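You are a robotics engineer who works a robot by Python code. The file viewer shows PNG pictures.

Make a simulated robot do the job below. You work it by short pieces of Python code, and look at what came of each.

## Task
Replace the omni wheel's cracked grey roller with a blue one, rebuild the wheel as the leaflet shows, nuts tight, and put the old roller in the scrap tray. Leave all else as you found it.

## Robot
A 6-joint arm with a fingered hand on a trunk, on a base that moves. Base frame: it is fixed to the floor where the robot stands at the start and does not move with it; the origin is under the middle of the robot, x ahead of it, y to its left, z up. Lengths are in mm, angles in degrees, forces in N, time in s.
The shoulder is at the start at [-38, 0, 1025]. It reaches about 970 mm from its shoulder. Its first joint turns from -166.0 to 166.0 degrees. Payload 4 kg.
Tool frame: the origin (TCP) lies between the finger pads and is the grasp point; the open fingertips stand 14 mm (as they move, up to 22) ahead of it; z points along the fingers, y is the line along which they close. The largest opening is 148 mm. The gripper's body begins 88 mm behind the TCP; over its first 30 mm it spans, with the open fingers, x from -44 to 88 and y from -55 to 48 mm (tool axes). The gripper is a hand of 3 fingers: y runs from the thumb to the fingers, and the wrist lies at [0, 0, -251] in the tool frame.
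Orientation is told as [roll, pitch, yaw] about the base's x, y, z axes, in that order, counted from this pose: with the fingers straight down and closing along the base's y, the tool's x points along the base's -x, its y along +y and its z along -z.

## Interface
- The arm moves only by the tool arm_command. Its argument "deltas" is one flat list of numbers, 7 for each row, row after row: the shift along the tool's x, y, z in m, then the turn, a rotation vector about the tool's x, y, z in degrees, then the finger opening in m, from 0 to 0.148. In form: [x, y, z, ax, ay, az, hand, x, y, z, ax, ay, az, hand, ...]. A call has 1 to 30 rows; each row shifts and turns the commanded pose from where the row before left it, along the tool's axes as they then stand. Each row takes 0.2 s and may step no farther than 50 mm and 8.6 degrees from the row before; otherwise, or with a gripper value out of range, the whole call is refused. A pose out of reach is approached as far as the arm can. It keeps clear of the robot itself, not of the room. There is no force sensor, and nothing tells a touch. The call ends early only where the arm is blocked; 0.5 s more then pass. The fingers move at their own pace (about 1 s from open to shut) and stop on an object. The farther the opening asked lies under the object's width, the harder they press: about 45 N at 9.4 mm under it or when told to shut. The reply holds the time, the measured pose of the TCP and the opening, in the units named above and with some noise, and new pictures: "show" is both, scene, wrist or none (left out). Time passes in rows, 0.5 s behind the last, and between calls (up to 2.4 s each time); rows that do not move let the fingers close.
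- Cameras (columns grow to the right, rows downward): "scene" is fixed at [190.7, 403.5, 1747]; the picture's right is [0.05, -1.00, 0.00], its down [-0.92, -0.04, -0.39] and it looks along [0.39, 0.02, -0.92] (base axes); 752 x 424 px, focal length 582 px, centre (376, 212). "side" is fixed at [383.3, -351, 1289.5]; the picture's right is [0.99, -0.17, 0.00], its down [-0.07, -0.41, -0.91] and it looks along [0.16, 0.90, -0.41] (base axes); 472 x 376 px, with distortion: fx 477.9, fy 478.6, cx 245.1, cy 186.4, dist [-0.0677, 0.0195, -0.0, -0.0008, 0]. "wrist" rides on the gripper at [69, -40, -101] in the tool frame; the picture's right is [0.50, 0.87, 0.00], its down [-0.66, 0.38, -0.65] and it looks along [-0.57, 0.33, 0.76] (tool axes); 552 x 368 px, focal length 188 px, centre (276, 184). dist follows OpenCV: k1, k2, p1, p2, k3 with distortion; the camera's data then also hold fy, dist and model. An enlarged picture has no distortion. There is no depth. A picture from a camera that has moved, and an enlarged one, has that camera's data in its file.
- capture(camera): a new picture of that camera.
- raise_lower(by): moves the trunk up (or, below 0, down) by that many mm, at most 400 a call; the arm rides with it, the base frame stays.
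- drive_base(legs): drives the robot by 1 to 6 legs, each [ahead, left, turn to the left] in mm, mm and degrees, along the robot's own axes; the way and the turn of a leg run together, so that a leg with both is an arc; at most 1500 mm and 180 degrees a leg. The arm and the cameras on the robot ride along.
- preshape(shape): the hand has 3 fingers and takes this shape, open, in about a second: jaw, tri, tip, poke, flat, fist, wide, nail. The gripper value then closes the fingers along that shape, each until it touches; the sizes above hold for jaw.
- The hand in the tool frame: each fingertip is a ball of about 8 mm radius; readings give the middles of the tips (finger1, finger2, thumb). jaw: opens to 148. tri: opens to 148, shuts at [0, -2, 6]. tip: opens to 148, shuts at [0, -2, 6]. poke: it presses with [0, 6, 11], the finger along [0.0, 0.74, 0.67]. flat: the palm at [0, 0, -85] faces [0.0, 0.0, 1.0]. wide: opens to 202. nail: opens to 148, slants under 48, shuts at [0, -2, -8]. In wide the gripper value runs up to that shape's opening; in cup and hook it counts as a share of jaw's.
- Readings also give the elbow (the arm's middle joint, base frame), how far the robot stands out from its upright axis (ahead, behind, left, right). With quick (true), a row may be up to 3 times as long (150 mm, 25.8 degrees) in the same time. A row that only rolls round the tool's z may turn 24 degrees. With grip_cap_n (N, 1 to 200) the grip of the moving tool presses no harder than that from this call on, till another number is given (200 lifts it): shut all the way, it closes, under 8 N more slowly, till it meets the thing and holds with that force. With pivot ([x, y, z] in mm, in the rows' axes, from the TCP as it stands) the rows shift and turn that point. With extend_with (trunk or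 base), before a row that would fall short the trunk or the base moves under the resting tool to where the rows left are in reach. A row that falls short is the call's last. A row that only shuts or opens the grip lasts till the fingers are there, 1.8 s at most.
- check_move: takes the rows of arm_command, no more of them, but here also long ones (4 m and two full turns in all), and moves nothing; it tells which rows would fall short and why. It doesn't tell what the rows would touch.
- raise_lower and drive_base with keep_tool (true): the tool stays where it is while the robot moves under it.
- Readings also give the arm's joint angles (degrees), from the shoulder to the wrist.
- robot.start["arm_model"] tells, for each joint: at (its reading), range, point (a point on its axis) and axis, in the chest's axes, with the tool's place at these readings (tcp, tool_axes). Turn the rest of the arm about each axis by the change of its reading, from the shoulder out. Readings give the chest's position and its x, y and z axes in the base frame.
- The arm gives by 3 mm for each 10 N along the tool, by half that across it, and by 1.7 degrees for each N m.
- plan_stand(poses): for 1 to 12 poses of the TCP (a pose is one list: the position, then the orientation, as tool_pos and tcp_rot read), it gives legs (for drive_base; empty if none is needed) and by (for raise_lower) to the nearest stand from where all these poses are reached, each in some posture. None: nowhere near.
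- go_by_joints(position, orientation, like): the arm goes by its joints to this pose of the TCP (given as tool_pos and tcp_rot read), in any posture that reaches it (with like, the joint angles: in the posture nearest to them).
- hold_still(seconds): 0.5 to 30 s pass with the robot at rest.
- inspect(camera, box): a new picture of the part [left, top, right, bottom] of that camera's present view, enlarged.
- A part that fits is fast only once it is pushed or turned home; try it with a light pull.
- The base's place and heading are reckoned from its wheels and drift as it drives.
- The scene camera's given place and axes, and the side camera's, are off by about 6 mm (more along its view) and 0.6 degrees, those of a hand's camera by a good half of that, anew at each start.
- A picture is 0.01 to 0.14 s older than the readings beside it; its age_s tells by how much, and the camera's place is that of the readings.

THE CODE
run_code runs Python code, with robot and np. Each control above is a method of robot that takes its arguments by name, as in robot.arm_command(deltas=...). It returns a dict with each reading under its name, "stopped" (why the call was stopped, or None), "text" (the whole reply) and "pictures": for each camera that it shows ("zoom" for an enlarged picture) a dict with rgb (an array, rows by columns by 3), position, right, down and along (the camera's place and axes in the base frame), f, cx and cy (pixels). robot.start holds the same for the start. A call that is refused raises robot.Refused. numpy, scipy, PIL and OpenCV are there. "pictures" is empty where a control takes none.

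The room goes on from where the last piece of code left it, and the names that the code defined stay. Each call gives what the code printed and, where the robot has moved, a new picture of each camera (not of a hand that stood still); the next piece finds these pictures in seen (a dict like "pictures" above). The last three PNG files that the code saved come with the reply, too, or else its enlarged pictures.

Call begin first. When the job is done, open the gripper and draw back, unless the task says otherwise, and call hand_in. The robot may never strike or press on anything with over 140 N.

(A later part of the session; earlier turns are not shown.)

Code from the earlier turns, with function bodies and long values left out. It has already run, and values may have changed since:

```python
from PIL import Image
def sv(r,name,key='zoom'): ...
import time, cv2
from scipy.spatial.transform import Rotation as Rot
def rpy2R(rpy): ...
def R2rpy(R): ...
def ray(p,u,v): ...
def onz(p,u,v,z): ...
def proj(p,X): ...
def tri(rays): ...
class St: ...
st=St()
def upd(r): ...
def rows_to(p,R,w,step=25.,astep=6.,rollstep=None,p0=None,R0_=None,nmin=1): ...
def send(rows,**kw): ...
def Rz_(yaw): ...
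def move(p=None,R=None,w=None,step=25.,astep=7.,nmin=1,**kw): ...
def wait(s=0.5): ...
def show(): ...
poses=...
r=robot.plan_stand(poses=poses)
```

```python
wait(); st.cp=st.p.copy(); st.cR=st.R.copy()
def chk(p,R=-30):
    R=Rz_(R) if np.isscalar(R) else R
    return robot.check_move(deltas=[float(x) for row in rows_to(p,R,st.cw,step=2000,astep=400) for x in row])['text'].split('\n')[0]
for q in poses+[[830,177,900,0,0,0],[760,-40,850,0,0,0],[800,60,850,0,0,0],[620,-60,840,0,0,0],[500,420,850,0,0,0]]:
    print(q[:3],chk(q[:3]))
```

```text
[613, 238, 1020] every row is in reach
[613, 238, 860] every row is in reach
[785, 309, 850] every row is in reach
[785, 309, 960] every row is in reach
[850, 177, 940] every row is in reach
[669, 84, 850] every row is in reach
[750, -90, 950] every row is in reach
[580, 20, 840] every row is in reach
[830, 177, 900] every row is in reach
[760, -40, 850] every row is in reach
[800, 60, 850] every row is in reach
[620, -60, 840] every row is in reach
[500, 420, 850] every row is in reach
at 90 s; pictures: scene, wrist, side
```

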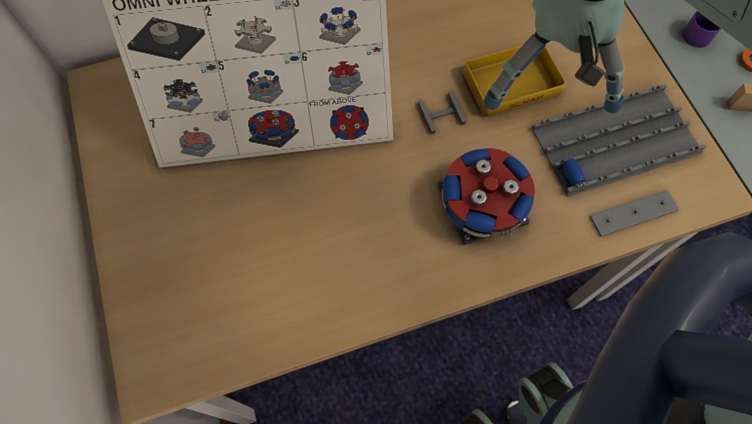

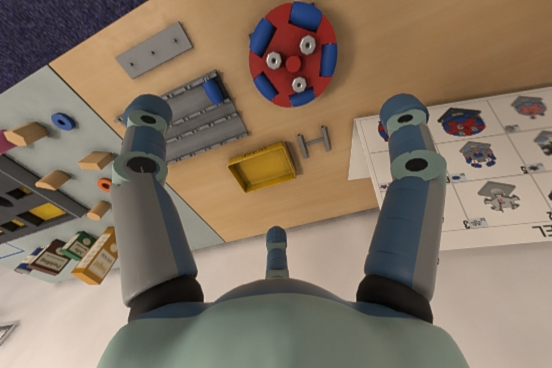

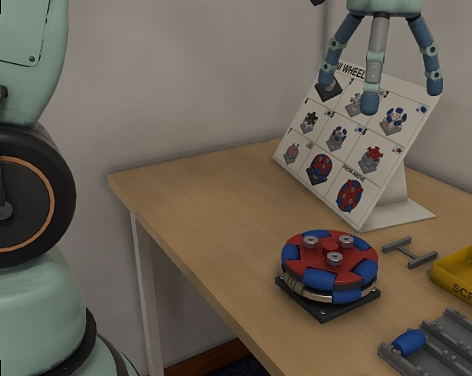

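```python
WC=np.array([69,-40,-101.])
def capw(): return robot.capture(camera='wrist')['pictures']['wrist']
def look(X,size,cam='wrist',base=None):
    P=base if base is not None else robot.capture(camera=cam)['pictures'][cam]
    H,Wd=P['rgb'].shape[:2]
    u,v=proj(P,X)[0]; dist=(np.array(X)-P['position'])@P['along']
    hw=max(size/2*P['f']/dist, 8); hh=hw*H/Wd
    hw=min(hw,Wd/2);hh=min(hh,H/2)
    u=np.clip(u,hw,Wd-hw); v=np.clip(v,hh,H-hh)
    Z=robot.inspect(camera=cam,box=[int(round(u-hw)),int(round(v-hh)),int(round(u+hw)),int(round(v+hh))])['pictures']['zoom']
    Z=dict(Z); Z['cam']=cam; Z['tp']=st.p.copy(); Z['tR']=st.R.copy()
    return Z
def grid(ims,nc,name='a.png'):
    ims=[i['rgb'] if isinstance(i,dict) else i for i in ims]
    h=max(i.shape[0] for i in ims); w=max(i.shape[1] for i in ims); nr=(len(ims)+nc-1)//nc
    G=np.zeros((nr*h,nc*w,3),np.uint8)
    for k,i in enumerate(ims): G[k//nc*h:k//nc*h+i.shape[0],k%nc*w:k%nc*w+i.shape[1]]=i
    Image.fromarray(G).save(name)
C0=np.array([613,238,905.])
move([613,238,1050],-30); 
cal=[]
for yaw in [60,-30,-120,-210]:
    move([613,238,960],yaw,astep=8); wait(1); show()
    cal.append(look(C0,150))
grid(cal,2)
```

```text
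t 95.7 p [613.  238.1 959. ] rpy [0.0, 0.3, 59.9] err [ 0.   0.1 -1. ] [-0.26  0.15 -0.1 ] w 147.7 j [8.9, 14.6, 0.0, 118.5, 1.7, 39.4, -126.3]
t 99.4 p [613.  238.1 959. ] rpy [-0.2, 0.1, -30.2] err [ 0.   0.1 -1. ] [-0.12  0.19 -0.2 ] w 147.7 j [8.9, 14.6, 0.0, 118.6, 1.9, 39.3, -36.6]
t 103.1 p [613.1 238.  958.5] rpy [-0.3, 0.0, -120.2] err [ 0.1  0.  -1.5] [ 0.15  0.26 -0.2 ] w 147.7 j [9.1, 14.7, 0.0, 118.5, 2.2, 39.3, 53.0]
t 106.8 p [613.3 237.8 958.6] rpy [0.1, -0.1, 150.1] err [ 0.3 -0.2 -1.4] [-0.04  0.14  0.1 ] w 147.7 j [9.0, 14.7, 0.0, 118.5, 1.9, 39.3, 143.4]
at 107 s; pictures: scene, wrist, side, a.png
```

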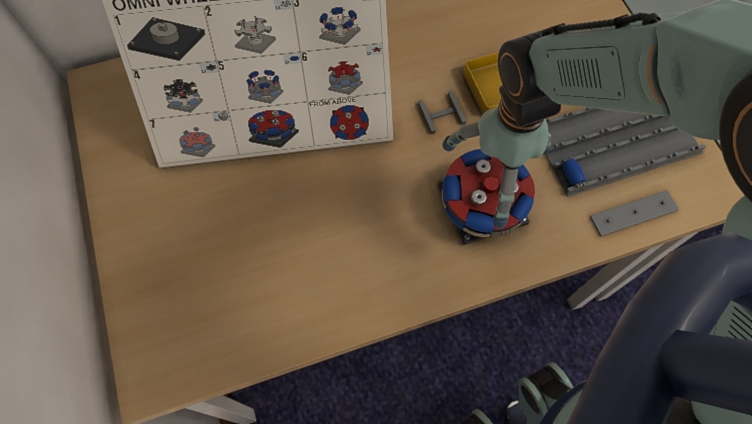

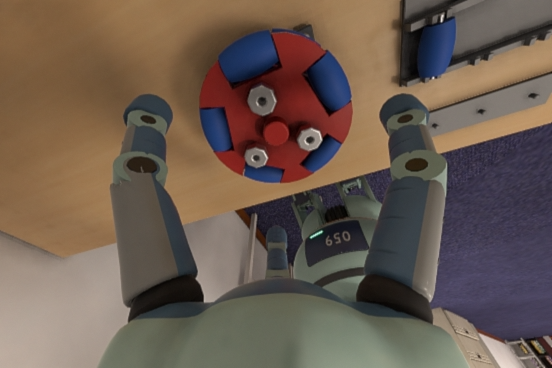

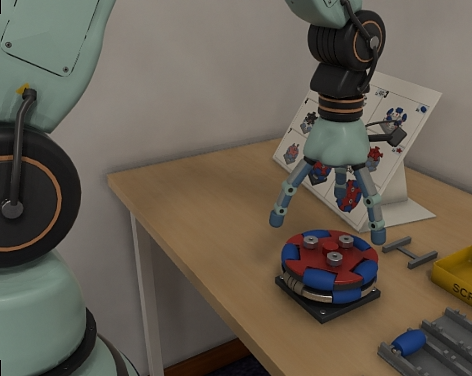

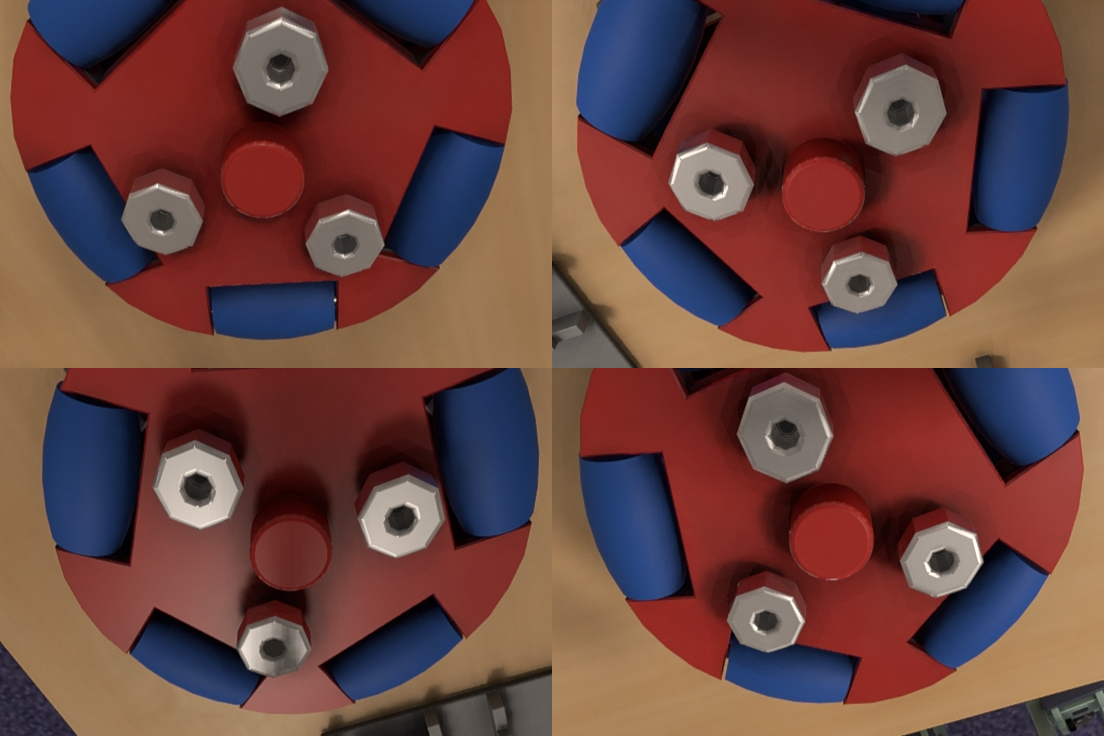

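```python
def big(k=3,rows=2,cam='wrist'):
    P=robot.capture(camera=cam)['pictures'][cam]; H,Wd=P['rgb'].shape[:2]
    f=P['f']*k; cx=P['cx']*k; cy=P['cy']*k
    out=np.zeros((H*k,Wd*k,3),np.uint8); infos=[]
    for i in range(rows):
        for j in range(k):
            box=[int(Wd*j/k),int(H*i/k),int(np.ceil(Wd*(j+1)/k)),int(np.ceil(H*(i+1)/k))]
            Z=robot.inspect(camera=cam,box=box)['pictures']['zoom']
            s=f/Z['f']; M=np.array([[s,0,cx-s*Z['cx']+0.5*s-0.5],[0,s,cy-s*Z['cy']+0.5*s-0.5]])
            wv=cv2.warpAffine(Z['rgb'],M,(Wd*k,H*k),flags=cv2.INTER_LINEAR,borderMode=cv2.BORDER_REPLICATE)
            out[box[1]*k:box[3]*k,box[0]*k:box[2]*k]=wv[box[1]*k:box[3]*k,box[0]*k:box[2]*k]
            infos.append((box,Z['f'],Z['cx'],Z['cy'],Z['position']))
    B={q:P[q] for q in('position','right','down','along')}; B.update(rgb=out[:int(H*rows/k)*k],f=f,cx=cx,cy=cy,cam=cam,tp=st.p.copy(),tR=st.R.copy(),infos=infos)
    return B
B=big(); print(B['infos']); print(B['f'],B['right'],B['down'],B['along'])
print(np.array([B['right'],B['down'],B['along']])@st.R, st.R.T@(B['position']-st.p))
Image.fromarray(B['rgb']).save('a.png')
```

```text
[([0, 0, 184, 123], 563.7, 825.8, 550.5, array([ 691.4,  236.9, 1059.6])), ([184, 0, 368, 123], 563.7, 276.0, 550.5, array([ 691.4,  236.9, 1059.6])), ([368, 0, 552, 123], 563.7, -273.8, 550.5, array([ 691.4,  236.9, 1059.6])), ([0, 122, 184, 246], 559.1, 819.1, 184.0, array([ 691.4,  236.9, 1059.6])), ([184, 122, 368, 246], 559.1, 276.0, 184.0, array([ 691.4,  236.9, 1059.6])), ([368, 122, 552, 246], 559.1, -267.1, 184.0, array([ 691.4,  236.9, 1059.6]))]
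565.2 [-0. -1.  0.] [-0.75  0.    0.66] [-0.66 -0.   -0.75]
[[ 0.5   0.87 -0.  ]
 [-0.66  0.38 -0.65]
 [-0.57  0.33  0.76]] [  67.98  -37.98 -101.19]
at 107 s; pictures: a.png
```

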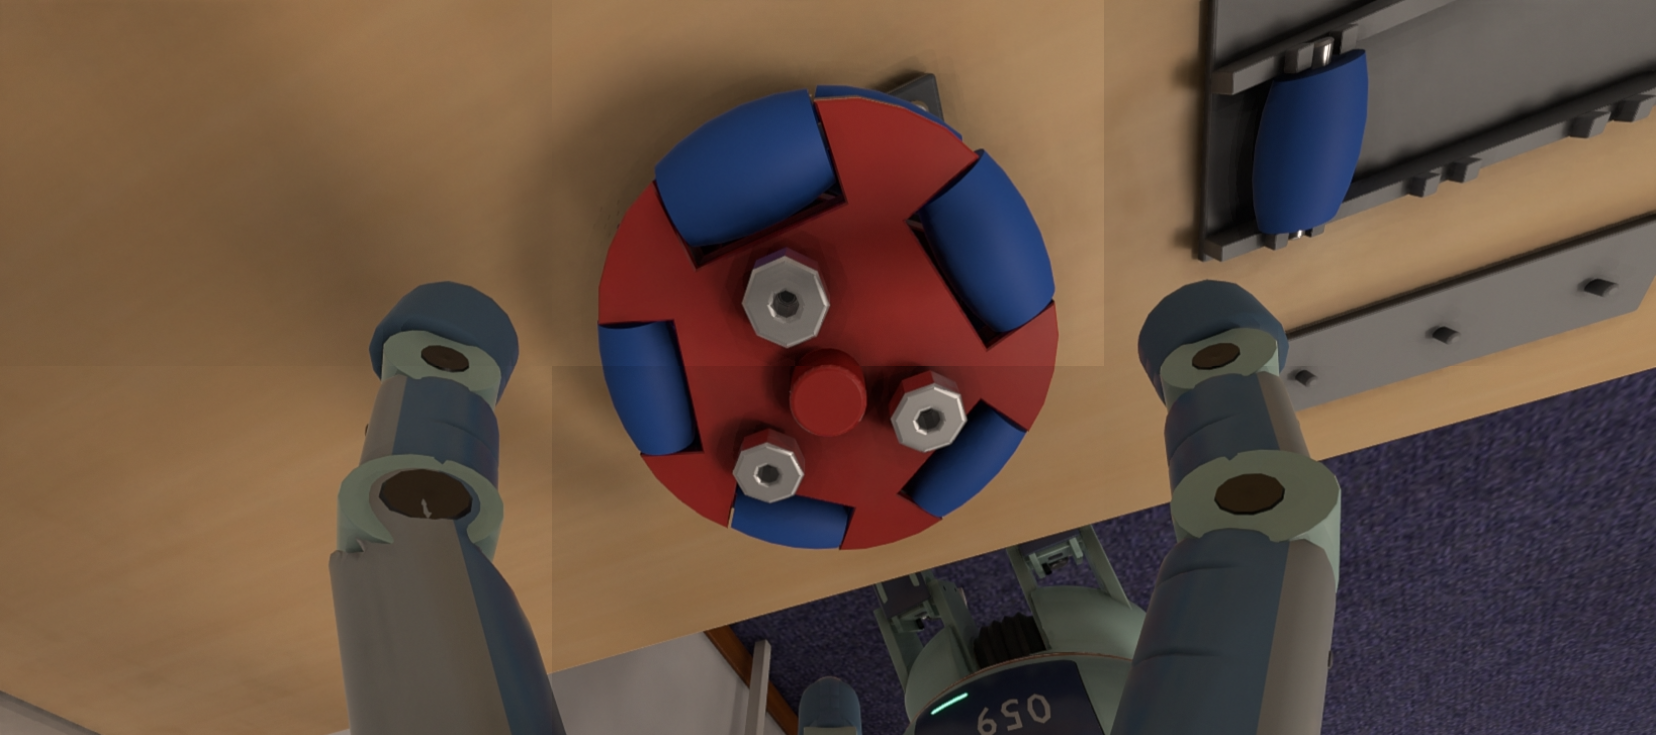

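```python
def Rt(yaw,tx=0,ty=0): return Rot.from_rotvec([tx,ty,0],degrees=True).as_matrix()@Rz_(yaw)
def tiltcam(yaw,a):
    # turn tool about the camera's right axis by a degrees (a>0: camera looks more straight down)
    R=Rz_(yaw); ax=R@np.array([0.5,0.866,0]); return Rot.from_rotvec(ax*a,degrees=True).as_matrix()@R
print(tiltcam(-30,20)@np.array([-.57,.33,.76]), tiltcam(-30,-20)@np.array([-.57,.33,.76]))
CAL=[B]
for z in cal: print(z['tR'].T@(z['position']-z['tp']))
plan=[([613,238,1030],Rz_(-165)),([613,238,965],Rz_(-120)),([640,200,1010],Rz_(-75)),([613,238,965],Rz_(-30)),([640,230,1040],Rz_(15)),([613,238,965],Rz_(60))]
for p,R in plan:
    move(p,R,astep=8); wait(1.5); show(); CAL.append(big()); z=CAL[-1]; print('   ',z['tR'].T@(z['position']-z['tp']))
import os,glob
for f in glob.glob('*_zoom.png'): os.remove(f)
grid([cv2.resize(b['rgb'],None,fx=.33,fy=.33,interpolation=cv2.INTER_AREA) for b in CAL[1:]],2)
```

```text
[ 0.36  0.   -0.94] [ 0.88  0.   -0.49]
[  68.97  -40.25 -101.34]
[  67.75  -41.3  -101.64]
[  67.63  -39.19 -100.5 ]
[  67.98  -37.98 -101.19]
t 109.9 p [ 614.2  236.9 1029.6] rpy [-0.1, -0.2, -165.1] err [ 1.2 -1.1 -0.4] [ 0.05  0.22 -0.1 ] w 147.7 j [9.2, 7.6, 0.0, 114.6, 1.7, 50.3, 98.5]
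    [  67.2   -40.15 -101.47]
t 113.0 p [612.  236.6 964.4] rpy [0.0, -0.3, -120.1] err [-1.  -1.4 -0.6] [-0.26  0.15 -0.1 ] w 147.7 j [8.9, 14.0, 0.0, 118.4, 1.5, 40.1, 53.9]
    [  68.37  -39.47 -100.76]
t 116.0 p [ 639.4  200.4 1010.1] rpy [0.1, -0.4, -75.2] err [-0.6  0.4  0.1] [-0.36 -0.2  -0.2 ] w 147.7 j [15.2, 10.7, 0.0, 114.2, 2.4, 47.5, 2.2]
    [  68.04  -41.14 -100.35]
t 119.1 p [613.3 237.5 964. ] rpy [-0.1, -0.1, -30.3] err [ 0.3 -0.5 -1. ] [-0.14 -0.04 -0.3 ] w 147.7 j [8.9, 14.1, 0.0, 118.5, 1.7, 39.9, -36.2]
    [ 69.7  -40.54 -99.45]
t 122.1 p [ 640.7  228.7 1039.1] rpy [0.1, -0.1, 14.6] err [ 0.7 -1.3 -0.9] [ 0.12 -0.07 -0.4 ] w 147.7 j [11.7, 9.5, 0.0, 110.3, 2.1, 52.5, -83.9]
    [  69.82  -39.25 -101.29]
t 125.3 p [613.6 237.8 963.5] rpy [-0.1, 0.3, 60.0] err [ 0.6 -0.2 -1.5] [-0.31  0.06  0.  ] w 147.7 j [8.8, 14.1, 0.0, 118.2, 1.5, 40.2, -126.2]
    [  70.05  -39.97 -102.16]
at 125 s; pictures: scene, wrist, side, a.png
```

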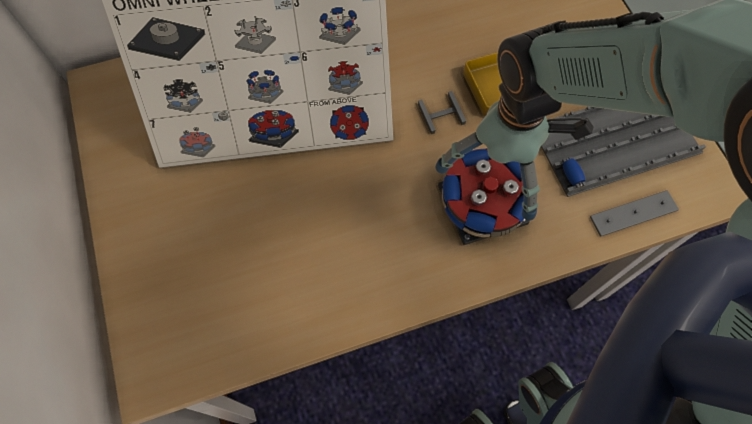

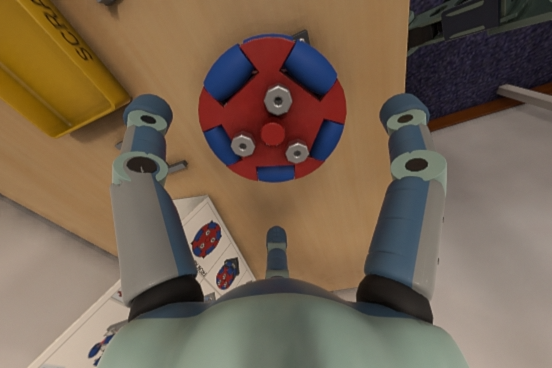

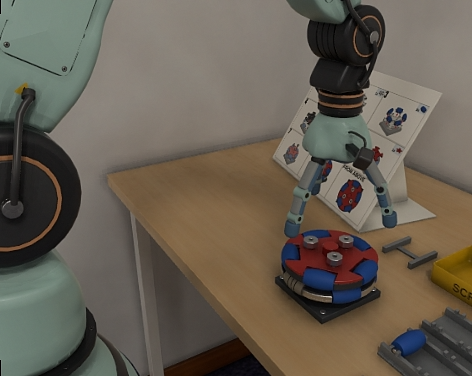

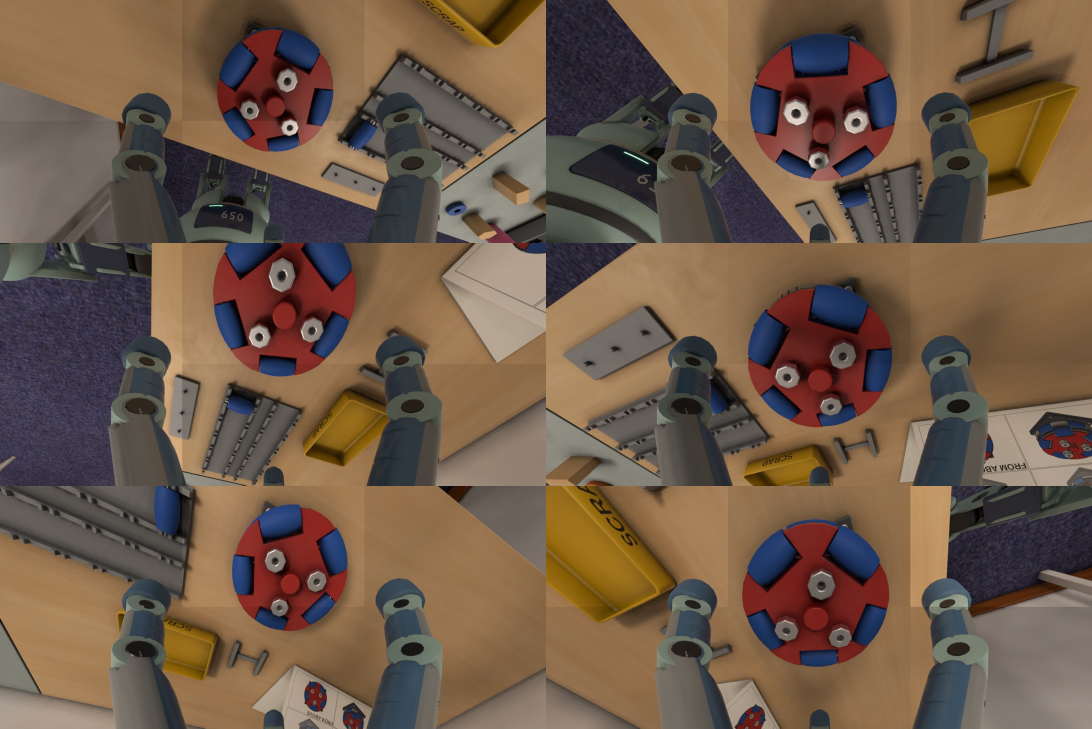

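```python
def Rcam(P): return np.array([P['right'],P['down'],P['along']]).T
a=np.deg2rad(40.7)
Rtc_list=[b['tR'].T@Rcam(b) for b in CAL+cal]
Rtc=Rot.from_matrix(np.array(Rtc_list)).mean().as_matrix()
np.set_printoptions(precision=4); print(Rtc.T); np.set_printoptions(precision=2)
for b in Rtc_list: print(Rot.from_matrix(Rtc.T@b).as_rotvec(degrees=True),end='')
print()
ptc=np.array([68.6,-39.7,-101.])
cmds=[([613,238,960],Rz_(-210))]+plan+[([613,238,960],Rz_(y)) for y in [60,-30,-120,-210]]
for b,(p,R) in zip(CAL+cal,cmds):
    Rb=Rcam(b)@Rtc.T; pb=b['position']-Rb@ptc
    print(pb-p,Rot.from_matrix(Rb@R.T).as_rotvec(degrees=True),'|',b['tp']-p,Rot.from_matrix(b['tR']@R.T).as_rotvec(degrees=True))
```

```text
[[ 0.4999  0.8661 -0.0005]
 [-0.6551  0.3778 -0.6543]
 [-0.5665  0.3274  0.7563]]
[-0.01 -0.11  0.13][ 0.03 -0.04 -0.07][0.   0.04 0.1 ][ 0.16 -0.02  0.08][ 0.09  0.09 -0.1 ][-0.09  0.02 -0.07][ 0.03 -0.02  0.09][-0.06 -0.02 -0.09][-0.06  0.12 -0.17][-0.08  0.04 -0.03][-0.01 -0.11  0.13]
[-1.11 -1.15 -1.2 ] [-0.04  0.14 -0.07] | [ 0.3 -0.2 -1.4] [-0.04  0.14  0.1 ]
[-0.3  -0.92  0.03] [ 0.11  0.25 -0.07] | [ 1.2 -1.1 -0.4] [ 0.05  0.22 -0.1 ]
[-0.83 -1.71 -0.84] [-0.26  0.06 -0.15] | [-1.  -1.4 -0.6] [-0.26  0.15 -0.1 ]
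[-2.07 -0.34 -0.78] [-0.22 -0.11 -0.27] | [-0.6  0.4  0.1] [-0.36 -0.2  -0.2 ]
[-1.24 -0.48 -2.66] [-0.13  0.05 -0.17] | [ 0.3 -0.5 -1. ] [-0.14 -0.04 -0.3 ]
[-0.51 -1.04 -0.48] [ 0.17 -0.16 -0.33] | [ 0.7 -1.3 -0.9] [ 0.12 -0.07 -0.4 ]
[ 0.14 -1.63 -0.36] [-0.34  0.11 -0.08] | [ 0.6 -0.2 -1.5] [-0.31  0.06  0.  ]
[ 0.35 -0.39 -0.57] [-0.2   0.08 -0.05] | [ 0.   0.1 -1. ] [-0.26  0.15 -0.1 ]
[ 0.04 -1.46 -0.27] [-0.14  0.12  0.  ] | [ 0.   0.1 -1. ] [-0.12  0.19 -0.2 ]
[ 0.14 -1.23 -1.9 ] [ 0.07  0.25 -0.15] | [ 0.1  0.  -1.5] [ 0.15  0.26 -0.2 ]
[-1.11 -1.15 -1.2 ] [-0.04  0.14 -0.07] | [ 0.3 -0.2 -1.4] [-0.04  0.14  0.1 ]
at 125 s; pictures: none, as the robot has not moved
```

```python
plan2=[([613,238,1020],tiltcam(60,22)),([613,238,1020],tiltcam(15,-20)),([640,238,1020],tiltcam(-30,25)),([570,238,1000],tiltcam(-30,-22)),([613,238,1020],tiltcam(-120,22)),([613,260,1000],tiltcam(-120,-22)),([640,238,1020],tiltcam(-200,-20)),([590,220,1020],tiltcam(-200,18))]
move([613,238,1020])
for p,R in plan2:
    c=chk(p,R)
    if 'every row' not in c: print(c); continue
    move(p,R,astep=8); wait(1.5); show(); b=big(); b['cp']=st.cp.copy(); b['cR']=st.cR.copy(); CAL.append(b)
for b,(p,R) in zip(CAL[:7],cmds): b['cp']=np.array(p,float); b['cR']=R
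move([613,238,1020],-120)
def clean():
    for f in glob.glob('*_zoom.png'): os.remove(f)
clean()
grid([cv2.resize(b['rgb'],None,fx=.33,fy=.33,interpolation=cv2.INTER_AREA) for b in CAL[7:]],2)
```

```text
t 128.9 p [ 613.2  238.5 1019.8] rpy [-11.5, 19.0, 57.9] err [ 0.2  0.5 -0.2] [-0.1  -0.03 -0.16] w 147.7 j [-2.0, 16.1, 0.0, 107.0, -20.3, 64.0, -102.9]
t 132.3 p [ 612.9  236.6 1018.8] rpy [10.2, -17.1, 13.2] err [-0.1 -1.4 -1.2] [-0.14  0.1  -0.27] w 147.7 j [14.2, 0.1, 0.0, 130.7, 24.1, 25.5, -105.2]
t 135.8 p [ 640.9  237.5 1020.7] rpy [-13.6, 21.6, -32.8] err [ 0.9 -0.5  0.7] [-0.3   0.35 -0.13] w 147.7 j [15.0, 26.7, 0.0, 90.2, 9.7, 80.0, -45.2]
t 138.9 p [571.1 238.7 999.7] rpy [11.4, -18.7, -32.1] err [ 1.1  0.7 -0.3] [ 0.11  0.21 -0.2 ] w 147.7 j [-2.6, -2.1, 0.0, 138.7, -37.2, 21.9, 9.5]
t 143.3 p [ 612.7  237.4 1019.8] rpy [-11.4, 18.7, -121.8] err [-0.3 -0.6 -0.2] [-0.21  0.1   0.1 ] w 147.7 j [22.1, 6.9, 0.0, 122.2, 35.5, 44.9, 15.9]
t 146.4 p [612.4 259.8 999. ] rpy [11.8, -18.9, -121.9] err [-0.6 -0.2 -1. ] [-0.16 -0.32  0.13] w 147.7 j [-4.3, 19.3, 0.0, 105.6, -20.4, 62.7, 79.7]
t 150.5 p [ 639.6  237.2 1018.6] rpy [10.4, -17.1, 158.6] err [-0.4 -0.8 -1.4] [-0.12 -0.09  0.19] w 147.7 j [12.7, 23.8, 0.0, 93.5, 5.3, 74.8, 128.4]
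t 153.5 p [ 589.8  220.4 1019.8] rpy [-9.1, 15.6, 158.8] err [-0.2  0.4 -0.2] [-0.14 -0.03  0.03] w 147.7 j [6.4, -3.6, 0.0, 134.5, -11.2, 24.6, 147.0]
at 156 s; pictures: scene, wrist, side, a.png
```

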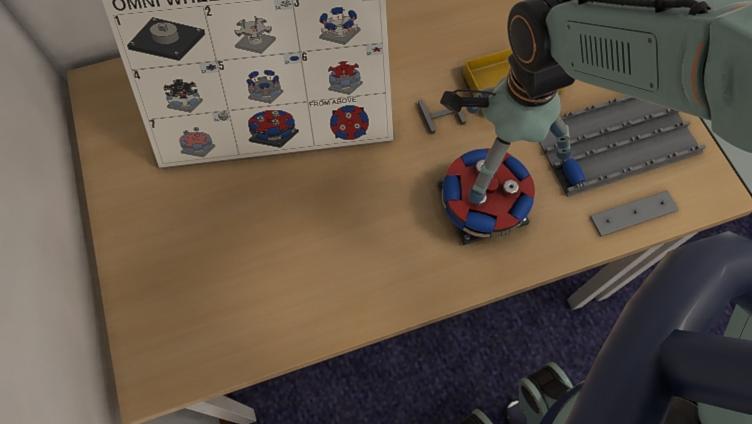

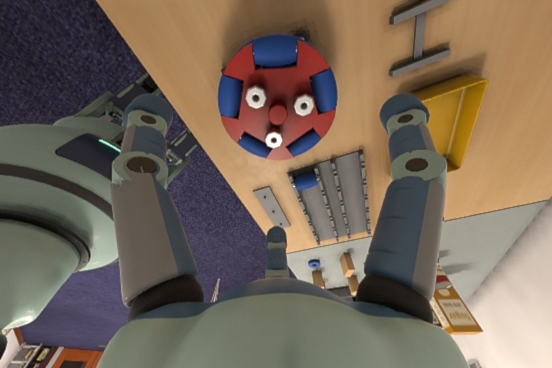

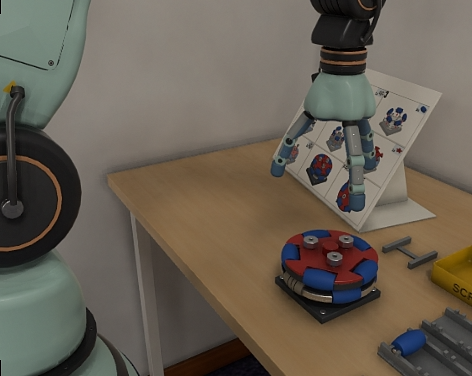

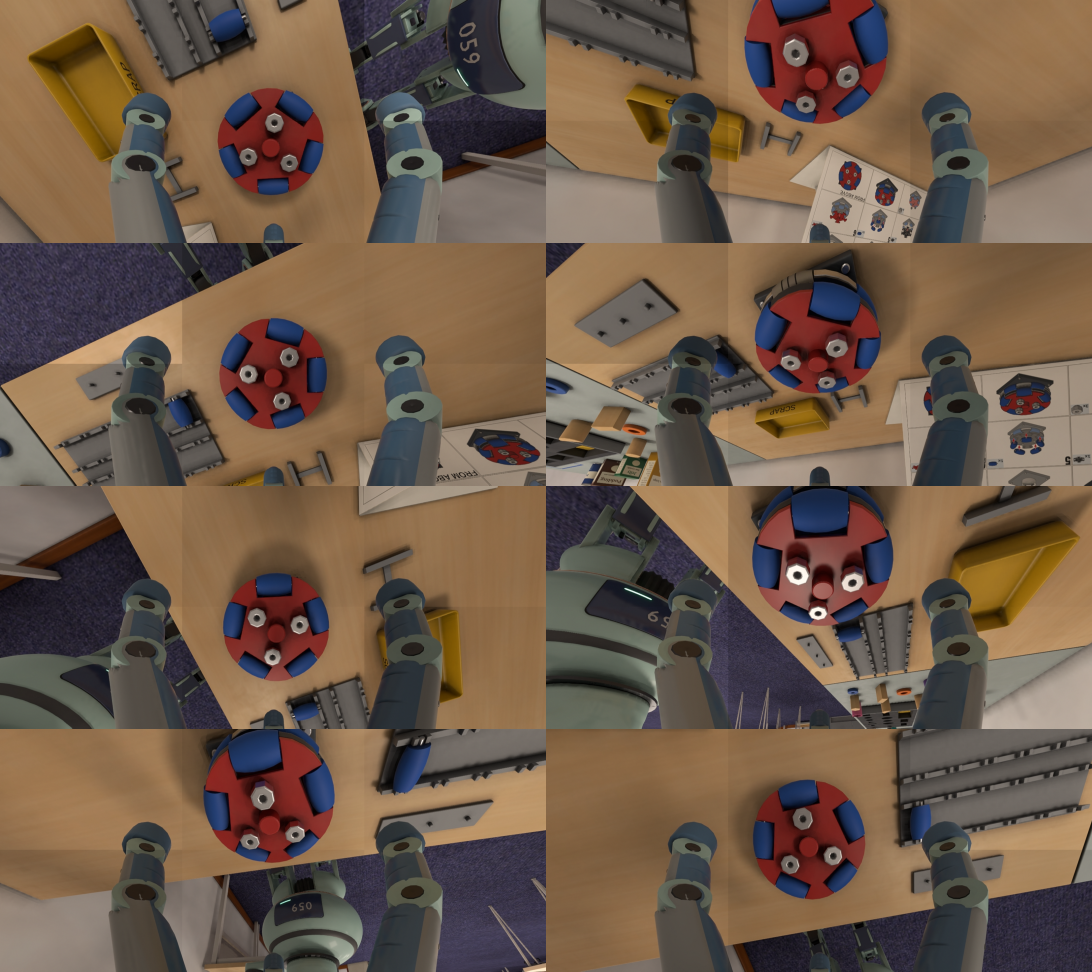

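```python
def rect(P,c,half,res=0.25,hy=None):
    # top view at height c[2]; picture up = +x, picture left = +y
    hy=half if hy is None else hy
    nx=int(2*half/res); ny=int(2*hy/res)
    vv,uu=np.mgrid[0:nx,0:ny]
    X=np.stack([c[0]+half-(vv+.5)*res,c[1]+hy-(uu+.5)*res,np.full(uu.shape,float(c[2]))],-1)
    q=proj(P,X.reshape(-1,3)).reshape(nx,ny,2).astype(np.float32)-0.5
    return cv2.remap(P['rgb'],q[...,0],q[...,1],cv2.INTER_CUBIC)
def rect2w(c,half,res,u,v,hy=None):
    hy=half if hy is None else hy
    return np.array([c[0]+half-(v+.5)*res,c[1]+hy-(u+.5)*res,c[2]])
from scipy import ndimage as ndi
N0=np.array([[588.2,258.4,908.8],[643,250,908.8],[608.7,206.5,908.8]])
cc=[613,238,908.8]
ims=[];obs=[]
for k,b in enumerate(CAL):
    im=rect(b,cc,60,0.4); f=im.astype(float)
    sat=(f.max(2)-f.min(2))/(f.max(2)+1); m=(sat<0.25)&(f.max(2)>60)
    m=ndi.binary_opening(ndi.binary_fill_holes(ndi.binary_closing(m,iterations=2)),iterations=4)
    lab,n=ndi.label(m); im=im.copy()
    for i in range(1,n+1):
        A=(lab==i).sum()*.16
        if 300<A<650:
            v,u=ndi.center_of_mass(lab==i); X=rect2w(cc,60,.4,u,v); j=np.argmin(np.linalg.norm(N0-X,axis=1))
            obs.append((k,j,proj(b,X)[0])); cv2.circle(im,(int(round(u)),int(round(v))),2,(0,255,0),-1)
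            cs,_=cv2.findContours((lab==i).astype(np.uint8),cv2.RETR_EXTERNAL,cv2.CHAIN_APPROX_NONE); cv2.drawContours(im,cs,-1,(0,255,0),1)
    ims.append(im)
grid(ims,5); print(len(obs))
```

```text
45
at 156 s; pictures: a.png
```

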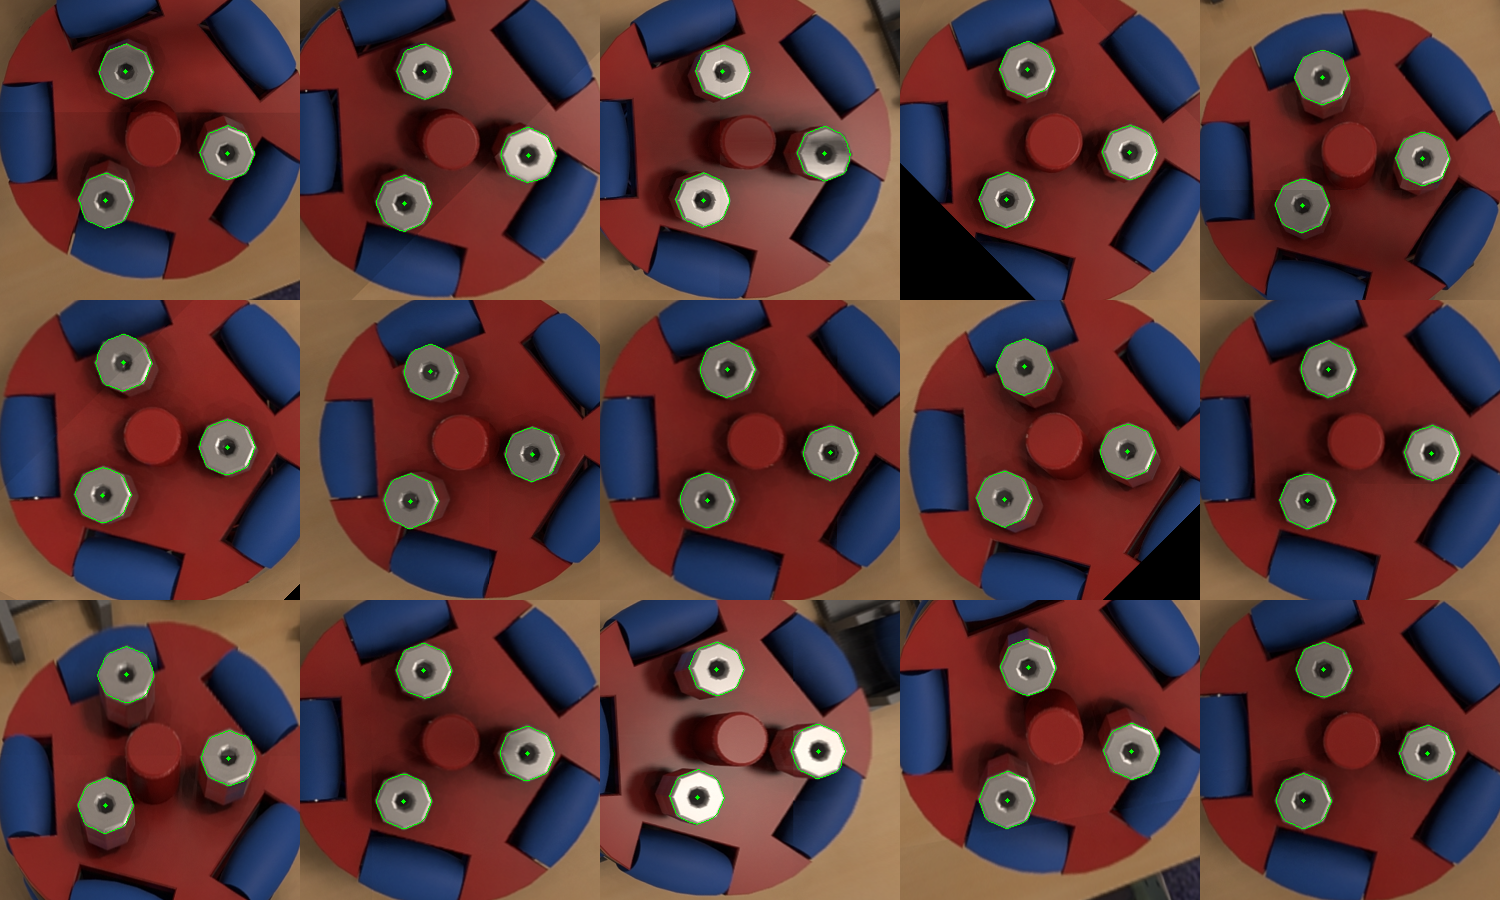

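```python
from scipy.optimize import least_squares
from scipy.sparse import lil_matrix
# hand mask in big picture
HM=np.zeros((735,1656),np.uint8)
cv2.fillPoly(HM,[np.array([[355,270],[535,270],[520,520],[585,735],[320,735],[315,520]]),np.array([[1125,270],[1300,270],[1355,480],[1335,735],[1095,735],[1150,480]]),np.array([[785,665],[875,665],[875,735],[785,735]])],255)
sift=cv2.SIFT_create(contrastThreshold=0.02)
tc=[690,170,835]; feats=[]
for b in CAL:
    im=rect(b,tc,220,0.5,hy=330); m=rect(dict(b,rgb=255-HM[:b['rgb'].shape[0]]),tc,220,0.5,hy=330)
    m=cv2.erode((m>250).astype(np.uint8),np.ones((9,9)))
    kp,de=sift.detectAndCompute(cv2.cvtColor(im,cv2.COLOR_RGB2GRAY),m)
    X=np.array([rect2w(tc,220,.5,*k.pt,hy=330) for k in kp]); ok=((X-b['position'])@b['along']>30)&(np.array([k.size for k in kp])<9)&(X[:,0]*.936+X[:,1]*.351>495)&(np.linalg.norm(X-b['position'],axis=1)<420)
    feats.append((proj(b,X[ok]),de[ok],X[ok]))
print([len(f[0]) for f in feats])
bf=cv2.BFMatcher(); pairs=[]
for i in range(len(CAL)):
    for j in range(i+1,len(CAL)):
        for m,n in bf.knnMatch(feats[i][1],feats[j][1],k=2):
            if m.distance<0.75*n.distance:
                X,e=tri([ray(CAL[i],*feats[i][0][m.queryIdx]),ray(CAL[j],*feats[j][0][m.trainIdx])])
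                if e[0]<1.5 and 805<X[2]<930 and np.linalg.norm(feats[i][2][m.queryIdx]-feats[j][2][m.trainIdx])<40: pairs.append(((i,m.queryIdx),(j,m.trainIdx)))
par={}
def find(a):
    while par.setdefault(a,a)!=a: a=par[a]
    return a
for a,b in pairs: par[find(a)]=find(b)
tr={}
for a in list(par): tr.setdefault(find(a),[]).append(a)
tracks=[t for t in tr.values() if len(t)>=3 and len(set(k for k,_ in t))==len(t)]
print(len(pairs),len(tracks))
OB=[(k,j,uv,0.35) for k,j,uv in obs]; X0=list(N0)
for t in tracks:
    X,e=tri([ray(CAL[k],*feats[k][0][i]) for k,i in t])
    if max(e)<3 and 805<X[2]<930:
        for k,i in t: OB.append((k,len(X0),feats[k][0][i],0.8))
        X0.append(X)
X0=np.array(X0); print(len(X0),len(OB))
nv=len(CAL)
RB=[Rcam(b)@Rtc.T for b in CAL]; PB=[b['position']-R@ptc for b,R in zip(CAL,RB)]
ok_=np.array([o[0] for o in OB]); oj=np.array([o[1] for o in OB]); ouv=np.array([o[2] for o in OB]); osg=np.array([o[3] for o in OB])
def unpack(x):
    return x[:3],x[3:6],x[6:9],x[9],x[10:10+6*nv].reshape(nv,6),x[10+6*nv:].reshape(-1,3)
def res(x):
    dp,dr,bias,df,V,X=unpack(x)
    Rk=Rot.from_rotvec(V[:,3:],degrees=True).as_matrix()@np.array(RB); pk=np.array(PB)+V[:,:3]
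    Rc=Rk@Rtc@Rot.from_rotvec(dr,degrees=True).as_matrix(); pc=pk+Rk@(ptc+dp)
    q=np.einsum('nij,ni->nj',Rc[ok_],X[oj]-pc[ok_]); uv=q[:,:2]/q[:,2:]*B['f']*(1+df/100)+[B['cx'],B['cy']]
    e=((uv-ouv)/osg[:,None]).ravel(); e=np.sign(e)*np.sqrt(2*np.log1p(e**2/2))
    tp=np.array([b['tp'] for b in CAL]); cp=np.array([b['cp'] for b in CAL]); tR=np.array([b['tR'] for b in CAL])
    return np.concatenate([e,(V[:,:3]/.55).ravel(),((pk-tp)/.55).ravel(),((pk-cp-bias)/.6).ravel(),(V[:,3:]/.07).ravel(),(Rot.from_matrix(Rk@tR.transpose(0,2,1)).as_rotvec(degrees=True)/.08).ravel(),dp/4,dr/.5,[df/0.3]])
x0=np.concatenate([np.zeros(10+6*nv),X0.ravel()])
t0=time.time(); sol=least_squares(res,x0,max_nfev=40); print(time.time()-t0,sol.cost,len(sol.fun))
dp,dr,bias,df,V,X=unpack(sol.x); sd=np.sqrt(np.diag(np.linalg.inv(sol.jac.T@sol.jac)))
print('dp',dp,sd[:3],'dr',dr,sd[3:6],'bias',bias,'df',df,sd[9]); print(X[:3],sd[10+6*nv:10+6*nv+9])
pk=np.array(PB)+V[:,:3]
print('cam',V.std(0),'tp',(pk-np.array([b['tp'] for b in CAL])).std(0),'cp',(pk-np.array([b['cp'] for b in CAL])).std(0))
print(np.median(np.abs(sol.fun[:90])),np.median(np.abs(sol.fun[90:2*len(OB)])))
```

```text
[429, 350, 514, 416, 461, 434, 308, 530, 359, 436, 354, 369, 406, 396, 459]
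1048 152
138 559
30.83116388320923 332.06155440236506 1350
dp [ 2.52 -2.95 -6.49] [0.31 0.23 0.58] dr [0.11 0.29 0.2 ] [0.04 0.06 0.08] bias [-0.1  -0.7  -0.67] df 0.009560264741647279 0.13149906244459547
[[591.84 257.38 904.99]
 [646.77 248.84 904.98]
 [611.76 205.58 904.93]] [0.14 0.14 0.4  0.15 0.13 0.4  0.12 0.14 0.4 ]
cam [0.66 0.71 0.67 0.05 0.04 0.04] tp [0.64 0.51 0.45] cp [0.44 0.44 0.49]
0.3239806020470821 0.2532774497231807
at 156 s; pictures: none, as the robot has not moved
```

```python
PTC=ptc+dp; RTC=Rtc@Rot.from_rotvec(dr,degrees=True).as_matrix(); BIAS=bias.copy()
st.cp=st.cp+BIAS   # my record of the commanded pose had started from a noisy reading
NUT=X[:3].copy(); WCEN=NUT.mean(0); MAP=X.copy()
def setpose(P,p,R):
    Q=dict(P); Rc=R@RTC; Q.update(position=p+R@PTC,right=Rc[:,0],down=Rc[:,1],along=Rc[:,2],hp=p,hR=R,fixed=True); return Q
CV=[setpose(b,pk[k],Rot.from_rotvec(V[k,3:],degrees=True).as_matrix()@RB[k]) for k,b in enumerate(CAL)]
def fixw(P):
    R=Rcam(P)@Rtc.T; R=Rot.from_matrix(R).as_matrix(); pb=P['position']-R@ptc
    p=0.22*pb+0.33*st.p+0.45*st.cp if np.linalg.norm(st.p-st.cp)<2.5 else 0.4*pb+0.6*st.p
    return setpose(P,p,R)
print(WCEN,np.linalg.norm(NUT-WCEN,axis=1),np.degrees(np.arctan2(*(NUT-WCEN)[:,1::-1].T)))
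Image.fromarray(rect(CV[14],[700,130,822],200,0.5,hy=300)).save('a.png')
move([560,100,1050],-30)
wait(1)
D=robot.inspect(camera='side',box=[270,225,385,325])['pictures']['zoom']
D2=robot.inspect(camera='side',box=[295,228,365,280])['pictures']['zoom']
Image.fromarray(cv2.resize(D['rgb'],None,fx=2,fy=2,interpolation=cv2.INTER_CUBIC)).save('b.png')
Image.fromarray(cv2.resize(D2['rgb'],None,fx=2,fy=2,interpolation=cv2.INTER_CUBIC)).save('c.png'); clean()
```

```text
[616.79 237.27 904.97] [32.04 32.13 32.08] [141.13  21.11 -99.02]
at 160 s; pictures: scene, wrist, side, a.png, b.png, c.png
```

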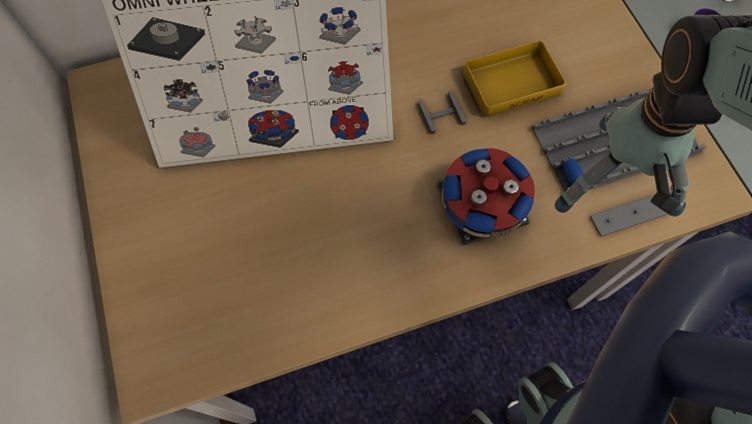

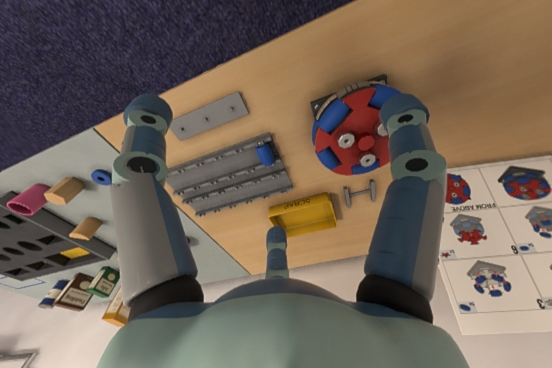

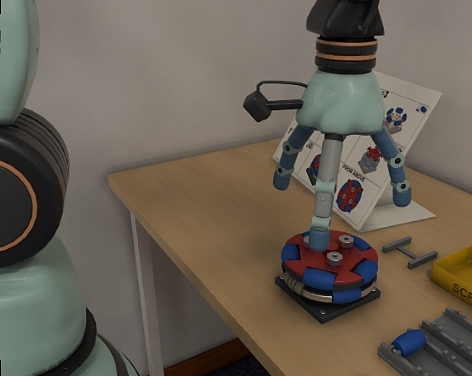

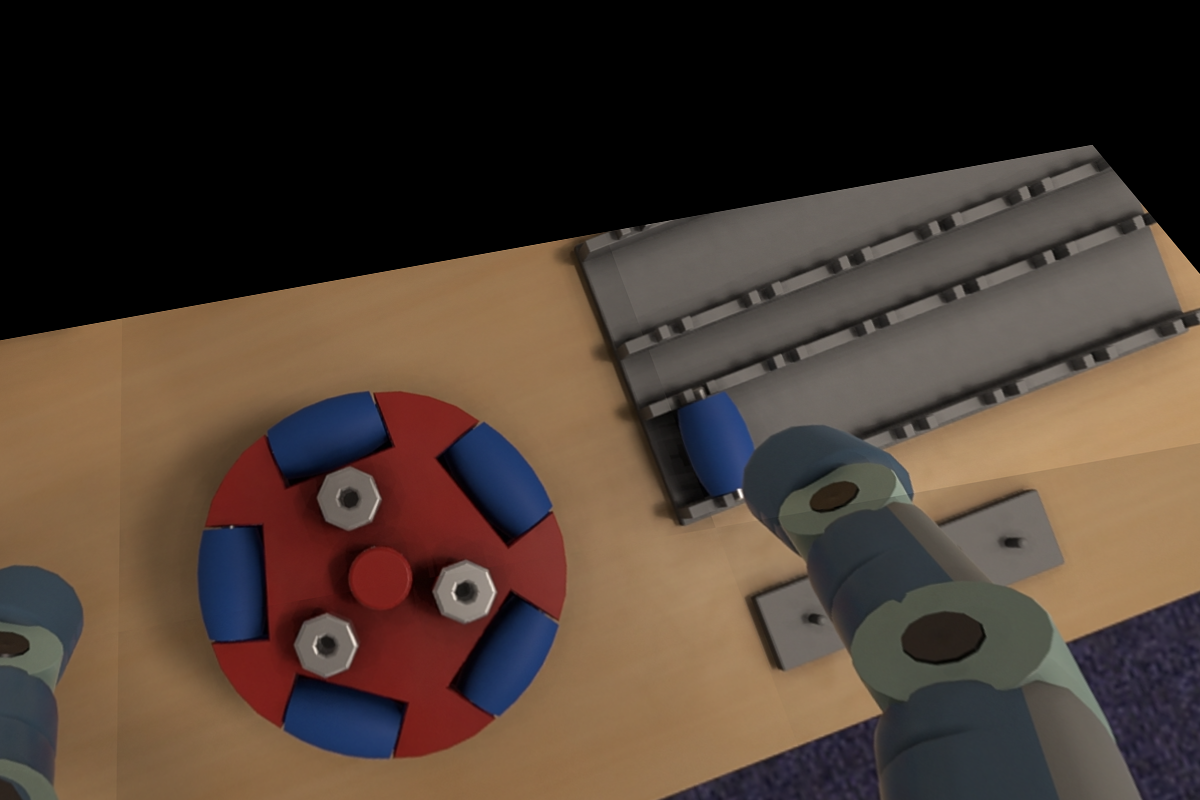

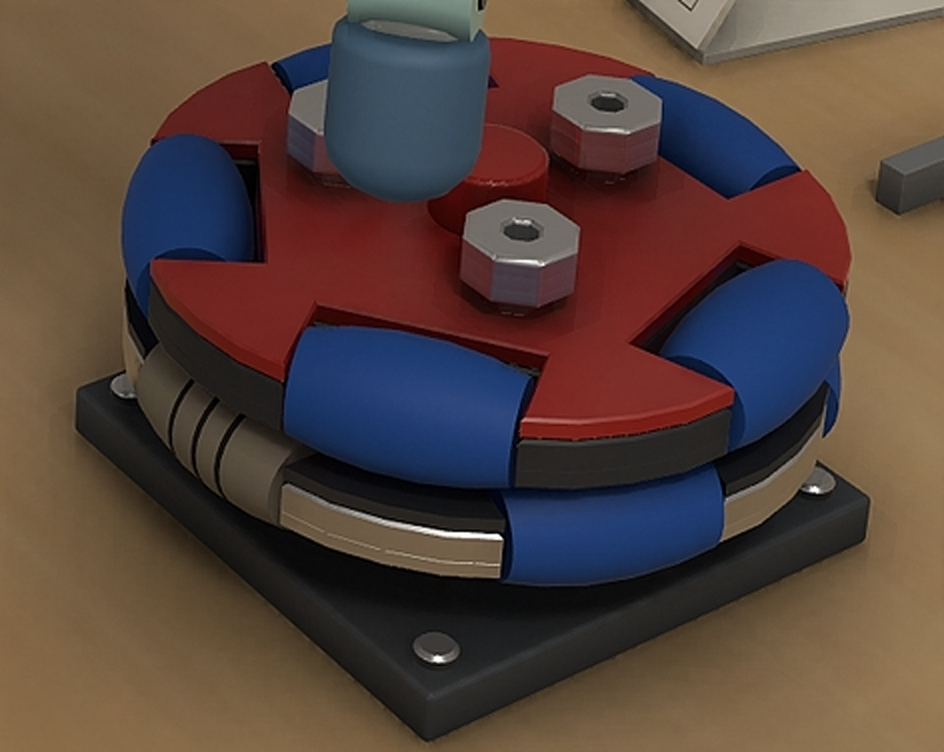

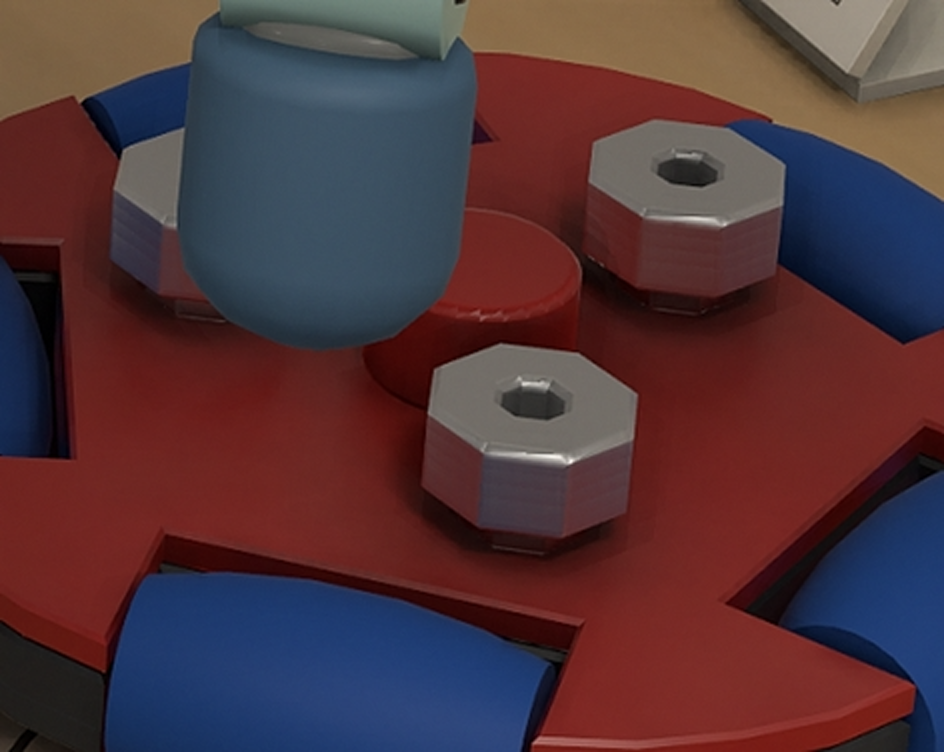

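```python
SV={}
def bigf(k=3,rows=2):
    b=fixw(big(k,rows)); clean(); return b
for n,p,y in [('peg1',[600,10,940],-30),('peg2',[590,0,940],-120),('rack1',[700,30,950],-100),('rack2',[710,40,950],-10),('H1',[770,260,980],-10),('H2',[760,260,980],-100)]:
    move(p,y,astep=8); wait(1.2); show(); SV[n]=bigf()
move([620,238,1050],-30)
grid([cv2.resize(b['rgb'],None,fx=.5,fy=.5,interpolation=cv2.INTER_AREA) for b in SV.values()],2)
```

```text
t 163.1 p [600.2  10.7 942.4] rpy [0.2, -0.2, -29.9] err [0.2 0.7 2.4] [ 0.07 -0.27  0.1 ] w 147.7 j [42.2, 12.9, 0.0, 128.9, 9.7, 32.6, -76.5]
t 167.1 p [590.6   1.4 940.8] rpy [0.3, -0.4, -120.0] err [0.6 1.4 0.8] [-0.5  -0.06  0.  ] w 147.7 j [43.7, 12.3, 0.0, 130.4, 9.6, 32.0, 12.0]
t 169.8 p [700.3  30.9 951.6] rpy [0.3, -0.1, -100.1] err [0.3 0.9 1.6] [-0.15 -0.28 -0.1 ] w 147.7 j [37.9, 22.2, 0.0, 109.4, 6.9, 42.2, 1.1]
t 173.8 p [711.1  40.8 951.9] rpy [-0.2, 0.0, -10.2] err [1.1 0.8 1.9] [-0.2   0.04 -0.2 ] w 147.7 j [36.7, 23.4, 0.0, 107.3, 6.5, 43.2, -87.4]
t 177.6 p [768.7 259.8 982.1] rpy [-0.2, 0.0, -10.2] err [-1.3 -0.2  2.1] [-0.2   0.04 -0.2 ] w 147.7 j [13.5, 31.8, 0.0, 83.6, 1.9, 57.2, -60.6]
t 181.6 p [762.  260.4 981.6] rpy [0.0, 0.0, -100.1] err [2.  0.4 1.6] [ 0.  -0.  -0.1] w 147.7 j [13.3, 30.5, 0.0, 85.9, 2.1, 56.0, 29.4]
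at 184 s; pictures: scene, wrist, side, a.png
```

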